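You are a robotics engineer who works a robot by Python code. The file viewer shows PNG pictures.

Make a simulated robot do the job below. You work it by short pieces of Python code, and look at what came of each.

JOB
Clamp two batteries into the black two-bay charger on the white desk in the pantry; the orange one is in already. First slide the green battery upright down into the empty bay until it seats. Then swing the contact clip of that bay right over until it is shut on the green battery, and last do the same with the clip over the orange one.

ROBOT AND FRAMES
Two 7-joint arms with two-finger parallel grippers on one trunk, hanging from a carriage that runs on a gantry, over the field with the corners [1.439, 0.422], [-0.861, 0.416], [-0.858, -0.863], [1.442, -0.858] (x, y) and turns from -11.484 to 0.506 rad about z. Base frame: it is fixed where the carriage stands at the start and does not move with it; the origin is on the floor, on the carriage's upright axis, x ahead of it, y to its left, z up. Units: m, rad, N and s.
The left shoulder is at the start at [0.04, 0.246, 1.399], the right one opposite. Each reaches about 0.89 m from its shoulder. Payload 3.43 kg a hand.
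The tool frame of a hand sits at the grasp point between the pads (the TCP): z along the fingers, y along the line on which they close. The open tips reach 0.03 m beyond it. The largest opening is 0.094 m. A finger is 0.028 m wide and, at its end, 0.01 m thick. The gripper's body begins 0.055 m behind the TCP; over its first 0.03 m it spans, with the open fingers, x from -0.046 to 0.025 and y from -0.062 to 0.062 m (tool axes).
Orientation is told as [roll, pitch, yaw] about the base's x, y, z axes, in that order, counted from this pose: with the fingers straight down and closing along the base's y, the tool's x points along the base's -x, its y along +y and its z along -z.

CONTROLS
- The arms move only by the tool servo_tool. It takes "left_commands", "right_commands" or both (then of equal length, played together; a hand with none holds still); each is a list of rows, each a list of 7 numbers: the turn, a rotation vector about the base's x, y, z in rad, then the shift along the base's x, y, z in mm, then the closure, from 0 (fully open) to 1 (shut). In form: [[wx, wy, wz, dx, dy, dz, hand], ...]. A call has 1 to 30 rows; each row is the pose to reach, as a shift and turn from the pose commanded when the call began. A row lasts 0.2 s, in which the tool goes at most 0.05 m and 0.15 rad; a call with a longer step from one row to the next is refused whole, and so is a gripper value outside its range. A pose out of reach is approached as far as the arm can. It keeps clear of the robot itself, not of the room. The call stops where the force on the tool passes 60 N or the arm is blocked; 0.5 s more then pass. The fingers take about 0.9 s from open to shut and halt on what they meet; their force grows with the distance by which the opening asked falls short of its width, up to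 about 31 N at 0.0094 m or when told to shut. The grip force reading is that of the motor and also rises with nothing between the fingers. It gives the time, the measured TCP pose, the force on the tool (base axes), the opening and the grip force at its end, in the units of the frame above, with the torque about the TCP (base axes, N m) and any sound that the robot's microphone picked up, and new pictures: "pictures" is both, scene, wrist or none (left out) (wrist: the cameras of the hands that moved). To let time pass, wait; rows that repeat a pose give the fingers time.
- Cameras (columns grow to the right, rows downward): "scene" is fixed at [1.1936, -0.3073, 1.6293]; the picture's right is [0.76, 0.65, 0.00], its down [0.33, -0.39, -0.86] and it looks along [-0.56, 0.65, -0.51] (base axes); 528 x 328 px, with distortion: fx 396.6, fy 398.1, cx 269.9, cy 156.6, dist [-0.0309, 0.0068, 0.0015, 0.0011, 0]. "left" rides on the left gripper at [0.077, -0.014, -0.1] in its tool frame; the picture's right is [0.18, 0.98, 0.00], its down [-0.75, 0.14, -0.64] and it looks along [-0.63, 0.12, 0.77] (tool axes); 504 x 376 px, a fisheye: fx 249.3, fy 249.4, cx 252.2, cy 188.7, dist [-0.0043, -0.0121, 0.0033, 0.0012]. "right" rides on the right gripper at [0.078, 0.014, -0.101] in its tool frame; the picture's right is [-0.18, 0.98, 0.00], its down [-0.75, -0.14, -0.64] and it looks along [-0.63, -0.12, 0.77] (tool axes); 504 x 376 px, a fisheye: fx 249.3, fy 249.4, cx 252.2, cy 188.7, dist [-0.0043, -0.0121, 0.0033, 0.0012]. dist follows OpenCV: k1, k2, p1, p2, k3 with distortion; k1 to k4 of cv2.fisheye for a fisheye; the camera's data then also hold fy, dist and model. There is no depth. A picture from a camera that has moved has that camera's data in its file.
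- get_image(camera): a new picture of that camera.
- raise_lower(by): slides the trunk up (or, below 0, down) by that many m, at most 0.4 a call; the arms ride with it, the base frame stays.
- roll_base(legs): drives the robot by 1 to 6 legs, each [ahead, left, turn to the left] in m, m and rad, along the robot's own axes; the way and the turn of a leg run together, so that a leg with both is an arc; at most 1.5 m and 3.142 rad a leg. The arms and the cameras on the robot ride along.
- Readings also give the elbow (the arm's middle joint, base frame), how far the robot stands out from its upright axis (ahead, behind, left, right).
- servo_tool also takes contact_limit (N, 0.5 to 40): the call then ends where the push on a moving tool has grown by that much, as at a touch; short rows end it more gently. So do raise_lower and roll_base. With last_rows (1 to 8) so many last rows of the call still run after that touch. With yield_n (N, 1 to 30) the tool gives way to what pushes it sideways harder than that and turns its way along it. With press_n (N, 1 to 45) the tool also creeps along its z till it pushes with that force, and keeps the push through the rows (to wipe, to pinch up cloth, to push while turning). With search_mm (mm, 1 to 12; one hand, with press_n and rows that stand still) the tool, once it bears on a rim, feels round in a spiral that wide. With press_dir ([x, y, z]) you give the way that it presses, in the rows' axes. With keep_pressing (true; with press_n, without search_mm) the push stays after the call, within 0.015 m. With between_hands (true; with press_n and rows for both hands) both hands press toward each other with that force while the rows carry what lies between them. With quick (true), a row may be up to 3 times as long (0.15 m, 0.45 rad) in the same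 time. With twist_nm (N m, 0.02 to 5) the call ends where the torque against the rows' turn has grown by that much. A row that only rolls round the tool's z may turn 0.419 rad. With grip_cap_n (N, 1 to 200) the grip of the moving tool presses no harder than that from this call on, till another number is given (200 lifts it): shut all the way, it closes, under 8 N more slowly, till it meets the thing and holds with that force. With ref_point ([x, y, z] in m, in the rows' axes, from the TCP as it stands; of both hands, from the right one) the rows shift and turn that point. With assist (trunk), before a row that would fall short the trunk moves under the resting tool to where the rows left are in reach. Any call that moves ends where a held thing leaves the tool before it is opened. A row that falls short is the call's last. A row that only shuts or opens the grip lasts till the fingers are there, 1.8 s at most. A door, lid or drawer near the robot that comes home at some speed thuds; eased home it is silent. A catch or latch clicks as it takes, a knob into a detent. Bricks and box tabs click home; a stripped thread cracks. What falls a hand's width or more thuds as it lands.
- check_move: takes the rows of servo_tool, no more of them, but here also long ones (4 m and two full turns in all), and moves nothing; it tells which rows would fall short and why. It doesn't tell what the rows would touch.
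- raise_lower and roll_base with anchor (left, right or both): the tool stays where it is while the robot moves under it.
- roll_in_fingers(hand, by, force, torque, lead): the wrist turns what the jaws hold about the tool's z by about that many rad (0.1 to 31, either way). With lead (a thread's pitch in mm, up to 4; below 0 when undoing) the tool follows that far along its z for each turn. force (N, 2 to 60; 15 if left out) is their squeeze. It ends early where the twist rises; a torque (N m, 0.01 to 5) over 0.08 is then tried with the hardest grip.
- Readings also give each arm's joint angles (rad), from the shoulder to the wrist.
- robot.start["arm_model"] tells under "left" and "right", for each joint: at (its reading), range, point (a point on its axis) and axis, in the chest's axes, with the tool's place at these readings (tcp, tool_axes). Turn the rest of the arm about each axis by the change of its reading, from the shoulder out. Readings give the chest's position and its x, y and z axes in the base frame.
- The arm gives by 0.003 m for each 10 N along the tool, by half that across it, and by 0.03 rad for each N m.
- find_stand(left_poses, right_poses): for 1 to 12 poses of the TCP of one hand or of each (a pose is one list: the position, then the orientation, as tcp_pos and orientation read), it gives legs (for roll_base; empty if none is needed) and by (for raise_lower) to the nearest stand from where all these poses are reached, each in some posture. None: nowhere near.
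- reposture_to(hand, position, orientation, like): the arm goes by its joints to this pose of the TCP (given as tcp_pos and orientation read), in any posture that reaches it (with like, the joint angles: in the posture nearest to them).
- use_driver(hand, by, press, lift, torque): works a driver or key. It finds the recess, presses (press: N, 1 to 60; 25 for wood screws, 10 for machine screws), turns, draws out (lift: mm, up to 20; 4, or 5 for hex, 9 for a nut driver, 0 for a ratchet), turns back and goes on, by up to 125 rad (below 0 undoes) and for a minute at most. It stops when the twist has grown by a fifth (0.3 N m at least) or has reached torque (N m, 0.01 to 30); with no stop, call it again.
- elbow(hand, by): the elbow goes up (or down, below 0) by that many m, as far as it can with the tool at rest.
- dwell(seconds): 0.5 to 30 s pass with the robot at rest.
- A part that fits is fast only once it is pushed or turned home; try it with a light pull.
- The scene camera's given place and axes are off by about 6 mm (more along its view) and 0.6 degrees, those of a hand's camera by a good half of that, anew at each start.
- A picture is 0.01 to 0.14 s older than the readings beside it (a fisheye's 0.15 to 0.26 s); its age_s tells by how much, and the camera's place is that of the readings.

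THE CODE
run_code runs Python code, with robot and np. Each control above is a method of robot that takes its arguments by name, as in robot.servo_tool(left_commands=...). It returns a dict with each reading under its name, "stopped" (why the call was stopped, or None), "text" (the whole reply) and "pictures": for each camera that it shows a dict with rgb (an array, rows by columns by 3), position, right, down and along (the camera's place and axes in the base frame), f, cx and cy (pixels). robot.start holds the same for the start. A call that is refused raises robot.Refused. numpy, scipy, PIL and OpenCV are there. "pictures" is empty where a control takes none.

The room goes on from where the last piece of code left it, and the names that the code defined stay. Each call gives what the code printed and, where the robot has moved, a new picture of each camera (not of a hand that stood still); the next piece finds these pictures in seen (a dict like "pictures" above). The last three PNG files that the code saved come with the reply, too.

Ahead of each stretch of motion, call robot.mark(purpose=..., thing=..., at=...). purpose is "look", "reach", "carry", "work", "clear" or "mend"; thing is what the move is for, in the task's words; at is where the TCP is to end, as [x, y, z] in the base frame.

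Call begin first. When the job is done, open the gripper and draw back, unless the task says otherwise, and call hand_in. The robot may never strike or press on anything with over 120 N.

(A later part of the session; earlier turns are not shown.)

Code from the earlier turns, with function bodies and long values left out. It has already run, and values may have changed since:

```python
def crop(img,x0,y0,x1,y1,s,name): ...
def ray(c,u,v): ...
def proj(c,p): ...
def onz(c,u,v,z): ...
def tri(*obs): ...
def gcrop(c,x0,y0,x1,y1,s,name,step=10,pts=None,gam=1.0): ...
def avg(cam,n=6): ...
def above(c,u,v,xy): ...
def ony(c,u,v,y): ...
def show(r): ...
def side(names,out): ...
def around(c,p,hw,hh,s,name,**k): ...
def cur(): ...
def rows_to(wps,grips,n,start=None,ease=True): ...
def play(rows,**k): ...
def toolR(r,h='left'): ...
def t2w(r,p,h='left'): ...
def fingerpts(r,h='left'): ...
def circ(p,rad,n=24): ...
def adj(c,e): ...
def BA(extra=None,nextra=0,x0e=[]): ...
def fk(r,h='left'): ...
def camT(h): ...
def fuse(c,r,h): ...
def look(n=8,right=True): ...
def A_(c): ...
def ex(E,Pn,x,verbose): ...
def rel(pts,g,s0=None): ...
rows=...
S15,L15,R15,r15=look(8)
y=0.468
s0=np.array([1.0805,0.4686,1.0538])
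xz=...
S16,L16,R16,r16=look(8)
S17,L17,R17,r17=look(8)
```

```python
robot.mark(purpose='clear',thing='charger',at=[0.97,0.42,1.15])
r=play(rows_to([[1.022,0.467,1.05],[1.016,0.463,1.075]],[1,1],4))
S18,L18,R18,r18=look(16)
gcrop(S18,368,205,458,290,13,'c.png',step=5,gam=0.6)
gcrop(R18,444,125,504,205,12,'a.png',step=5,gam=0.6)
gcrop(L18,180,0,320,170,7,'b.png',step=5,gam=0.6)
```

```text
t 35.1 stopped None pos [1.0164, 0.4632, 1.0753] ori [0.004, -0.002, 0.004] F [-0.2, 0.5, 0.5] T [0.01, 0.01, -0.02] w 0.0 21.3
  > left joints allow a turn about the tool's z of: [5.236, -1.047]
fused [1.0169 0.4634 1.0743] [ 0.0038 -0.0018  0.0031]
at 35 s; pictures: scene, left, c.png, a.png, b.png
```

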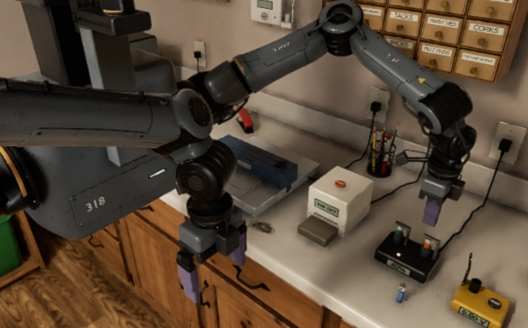

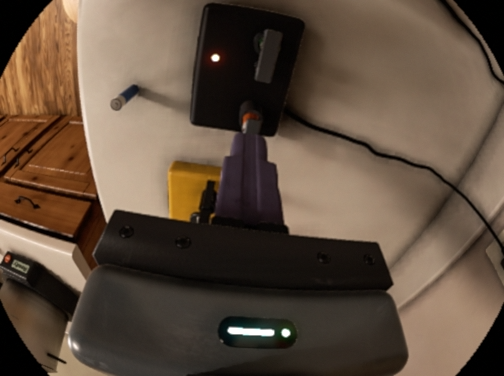

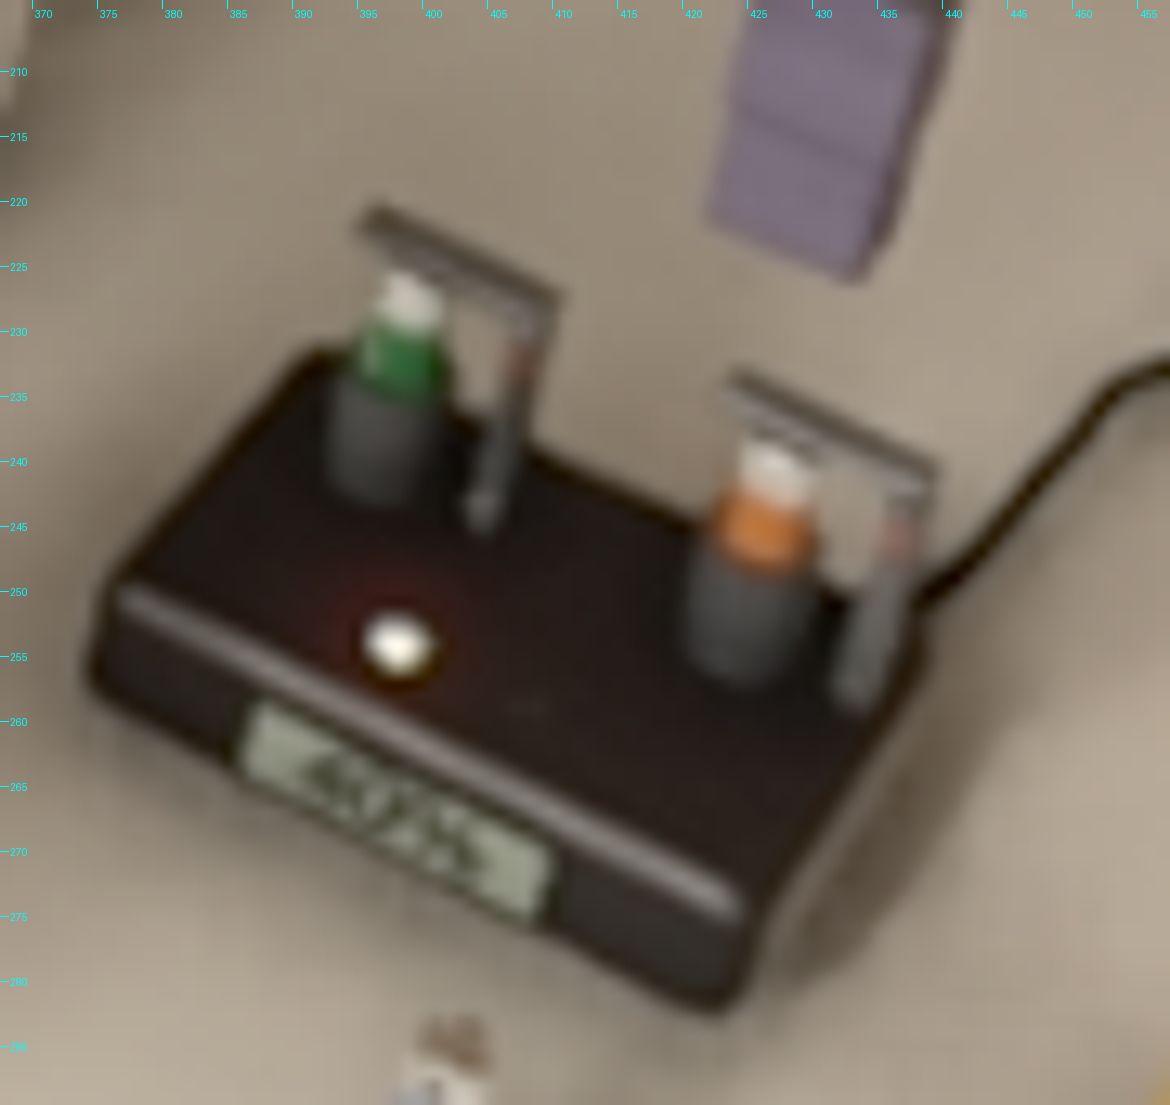

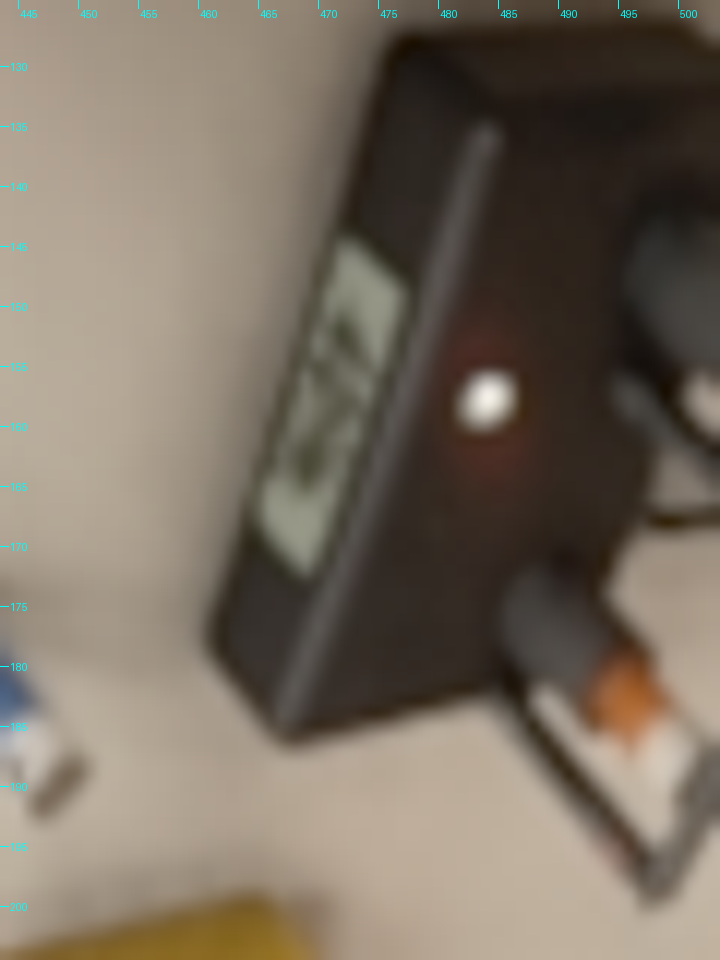

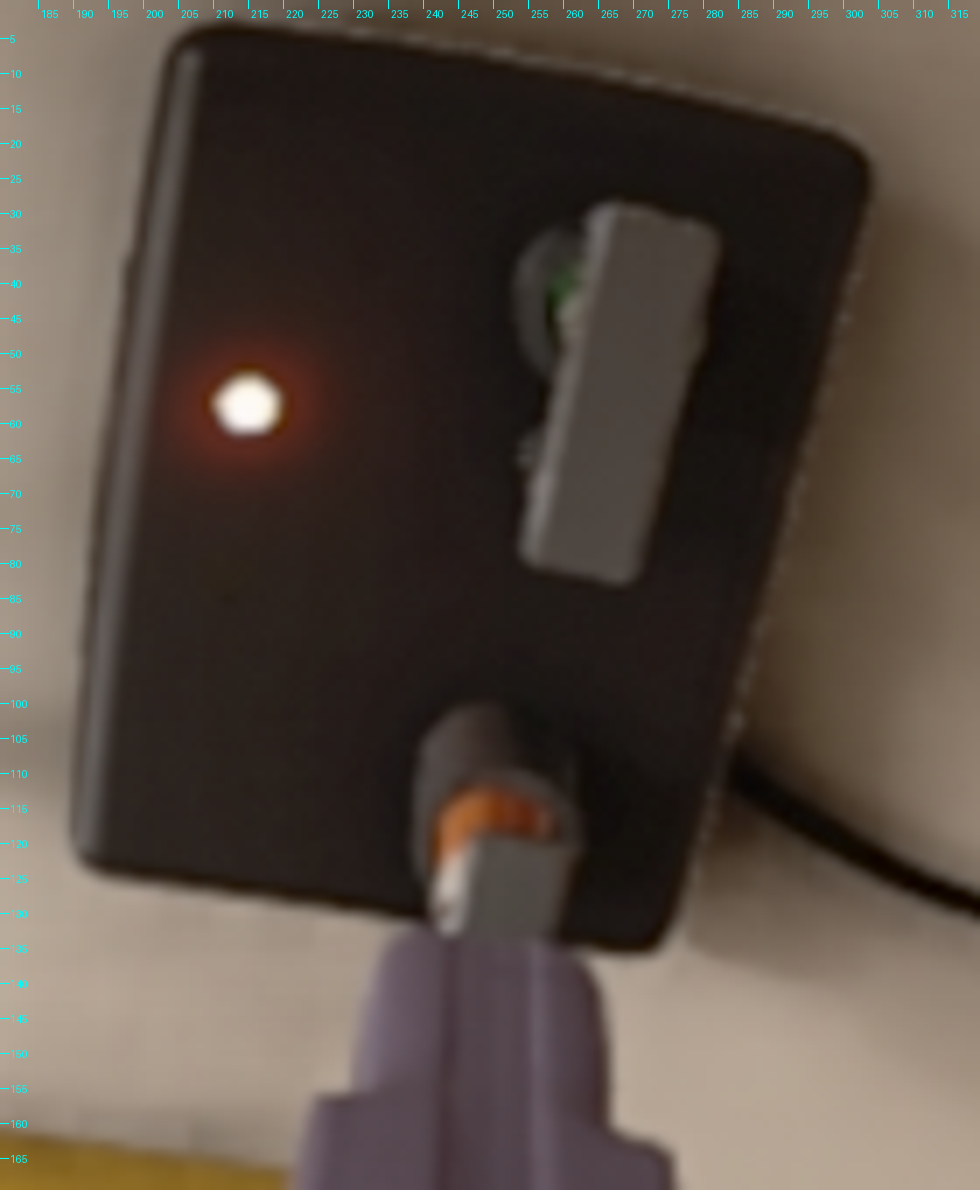

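```python
s=A_(S18);g_=S18['rgb'].mean(2);angs=[]
for us,(u0,v0) in [(range(398,409),(396.3,220)),(range(426,438),(424.3,232.7))]:
    Q=[]
    for u in us:
        vc=v0+(u-u0)*0.475; a=int(vc)-4; col=g_[a:a+9,u]; bg=col[:2].mean(); th=bg*0.72
        i=np.argmax(col<th); v=a+i-1+(col[i-1]-th)/(col[i-1]-col[i]); Q.append(ony(s,u,v,0.473))
    Q=np.array(Q);k=np.polyfit(Q[:,0],Q[:,2],1);angs.append(np.degrees(np.arctan(k[0])));print('slope deg',angs[-1],'z',Q[:,2].mean())
if max(map(abs,angs))<4:
    r=play(rows_to([[1.0,0.445,1.115],[0.96,0.40,1.16]],[0.5,0.0],6))
    S19,L19,R19,r19=look(10)
    gcrop(S19,368,205,458,310,10,'c.png',step=5,gam=0.6)
    around(A_(L19),[0.99,0.46,0.98],55,55,9,'b.png',gam=.6)
```

```text
slope deg -2.0584024383273825 z 1.0010047263726398
slope deg -2.4534002597072235 z 1.0007390019607487
t 36.7 stopped None pos [0.9597, 0.4006, 1.1614] ori [0.004, -0.006, 0.005] F [-1.0, -0.5, -0.4] T [0.01, 0.0, 0.02] w 0.0938 0.0
  > left joints allow a turn about the tool's z of: [5.411, -0.698]
fused [0.9602 0.4006 1.161 ] [ 0.0035 -0.0072  0.0041]
at 37 s; pictures: scene, left, c.png, b.png
```

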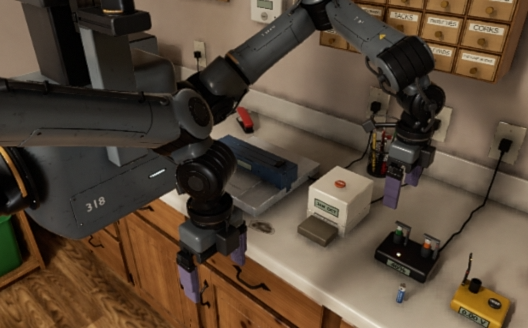

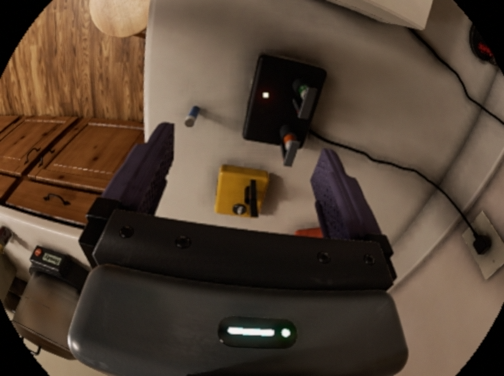

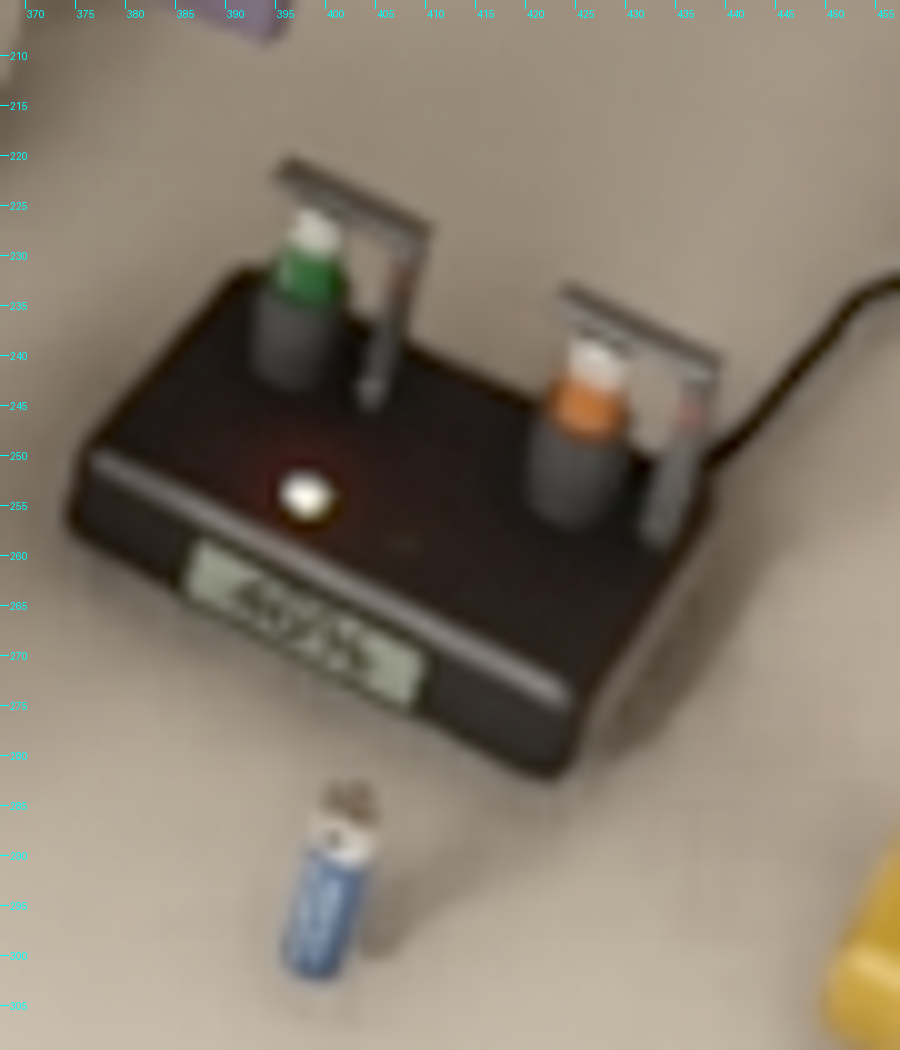

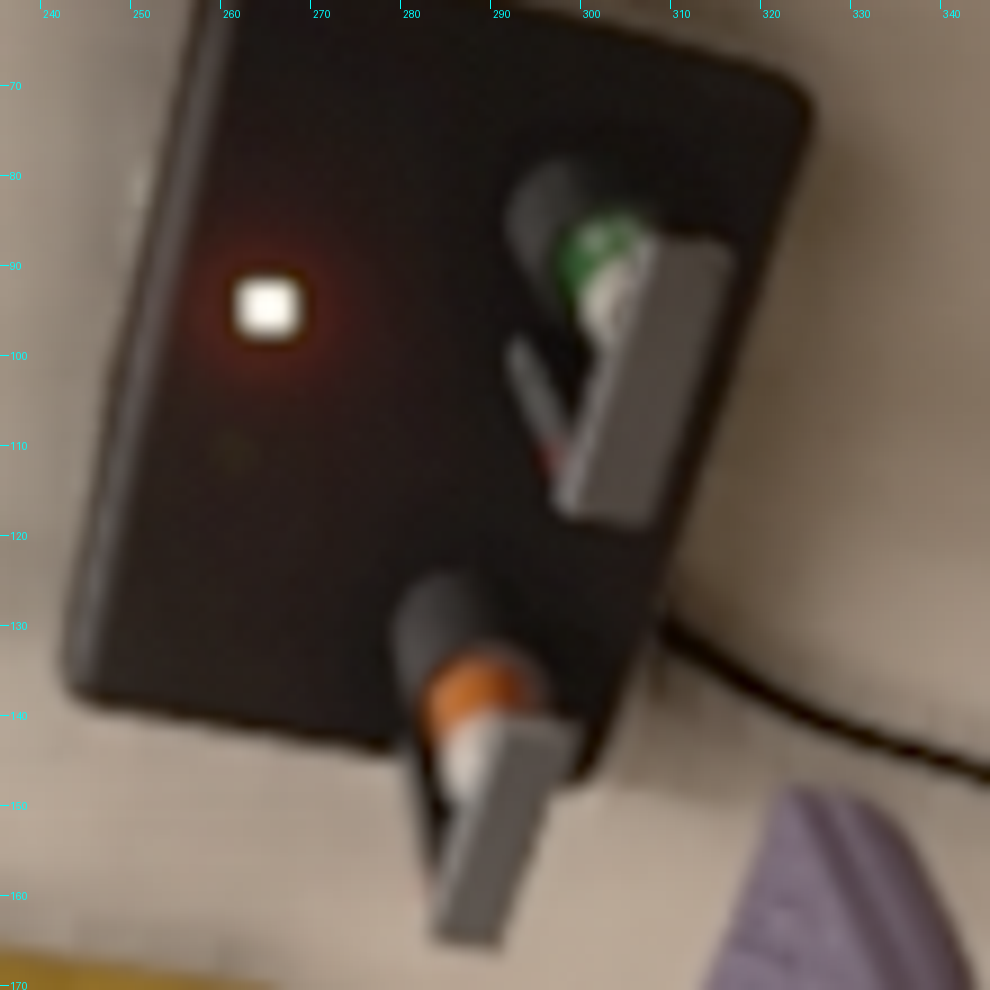

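```python
robot.mark(purpose='look',thing='charger lamps',at=[float(v) for v in cur()])
r=robot.dwell(seconds=17);show(r);print([l for l in r['text'].split('\n') if 'heard' in l])
S20,L20,R20,r20=look(10)
gcrop(S20,368,205,458,310,10,'c.png',step=5,gam=0.6)
around(A_(L20),[0.99,0.46,0.98],55,55,9,'b.png',gam=.6)
```

```text
t 53.7 stopped None pos [0.9597, 0.4007, 1.1612] ori [0.003, -0.006, 0.005] F [-0.1, 0.4, 0.3] T [-0.02, 0.02, 0.0] w 0.0938 0.1
[]
fused [0.9603 0.4006 1.1609] [ 0.0023 -0.0066  0.0036]
at 54 s; pictures: scene, c.png, b.png
```

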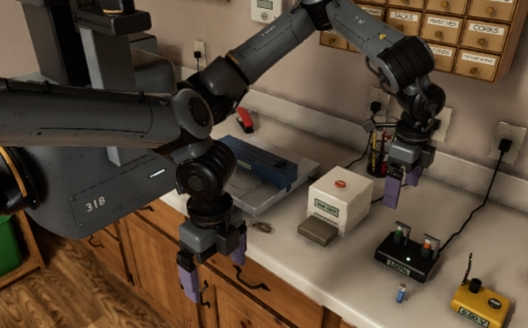

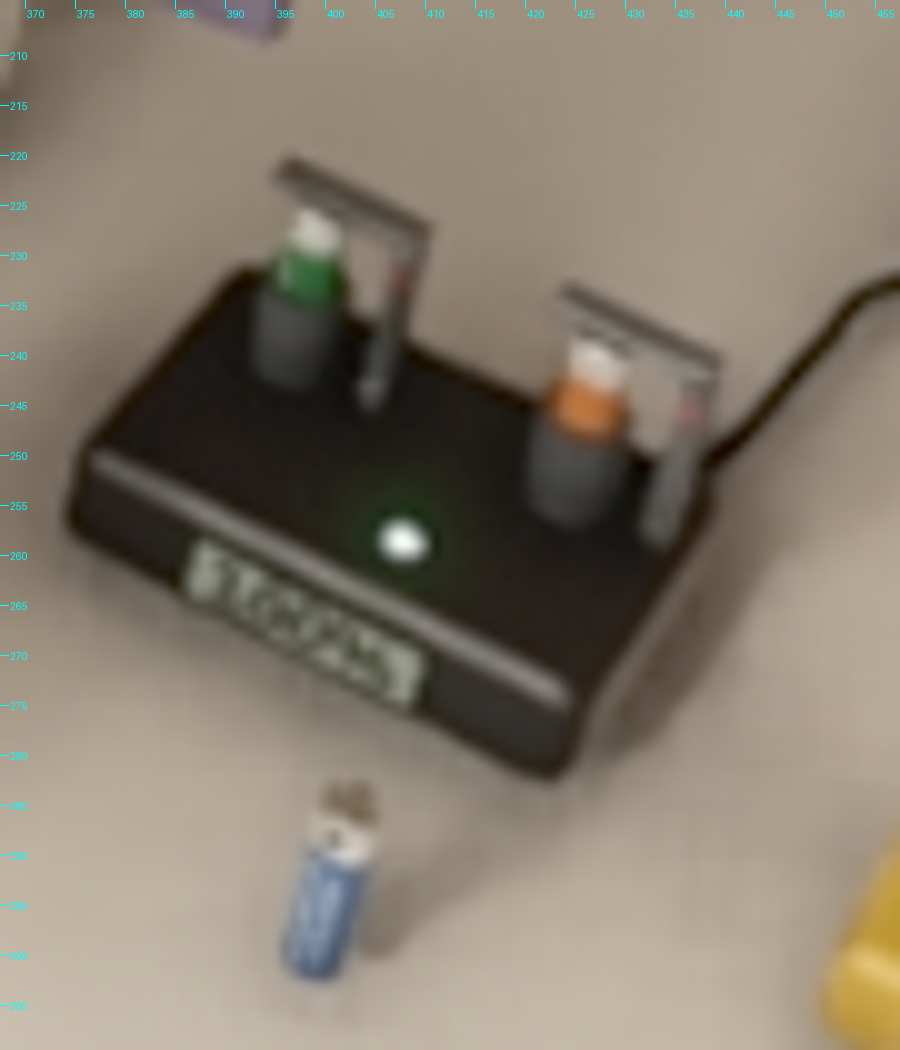

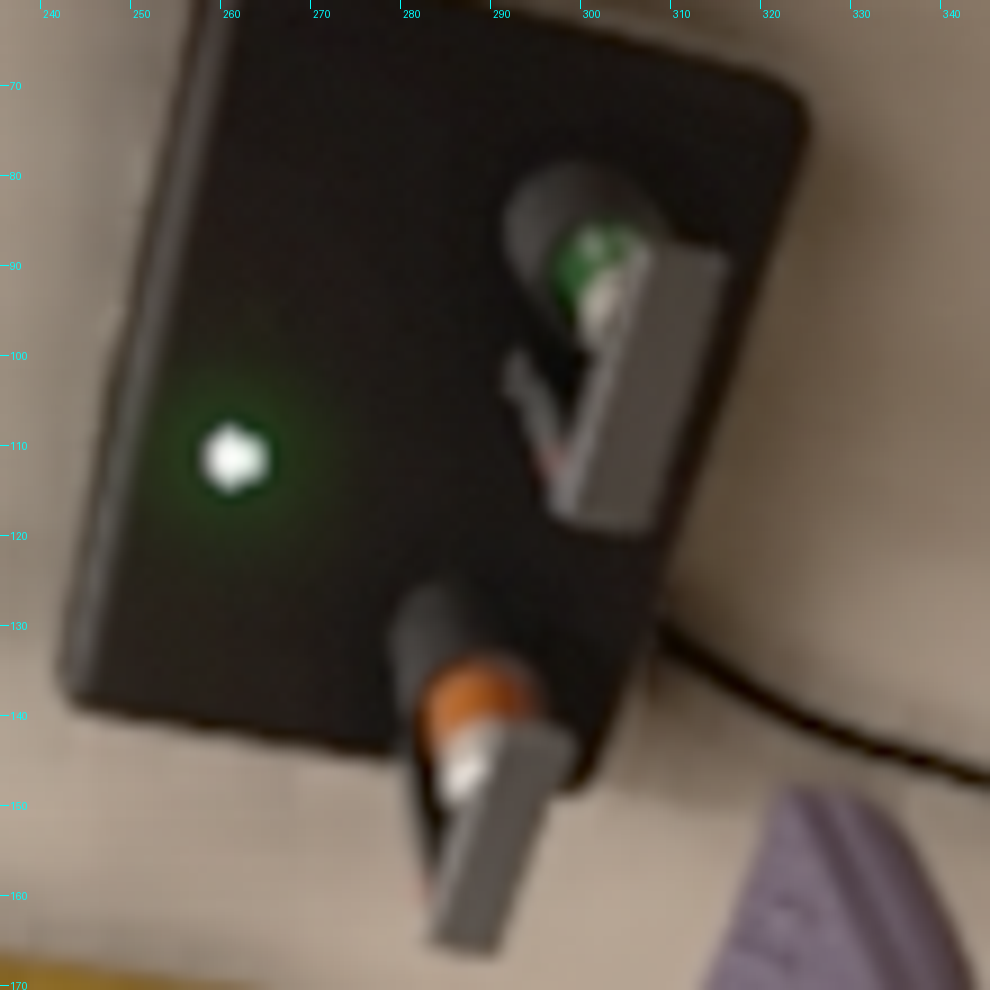

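Request:
hand_in()

```text
Handed in.
```

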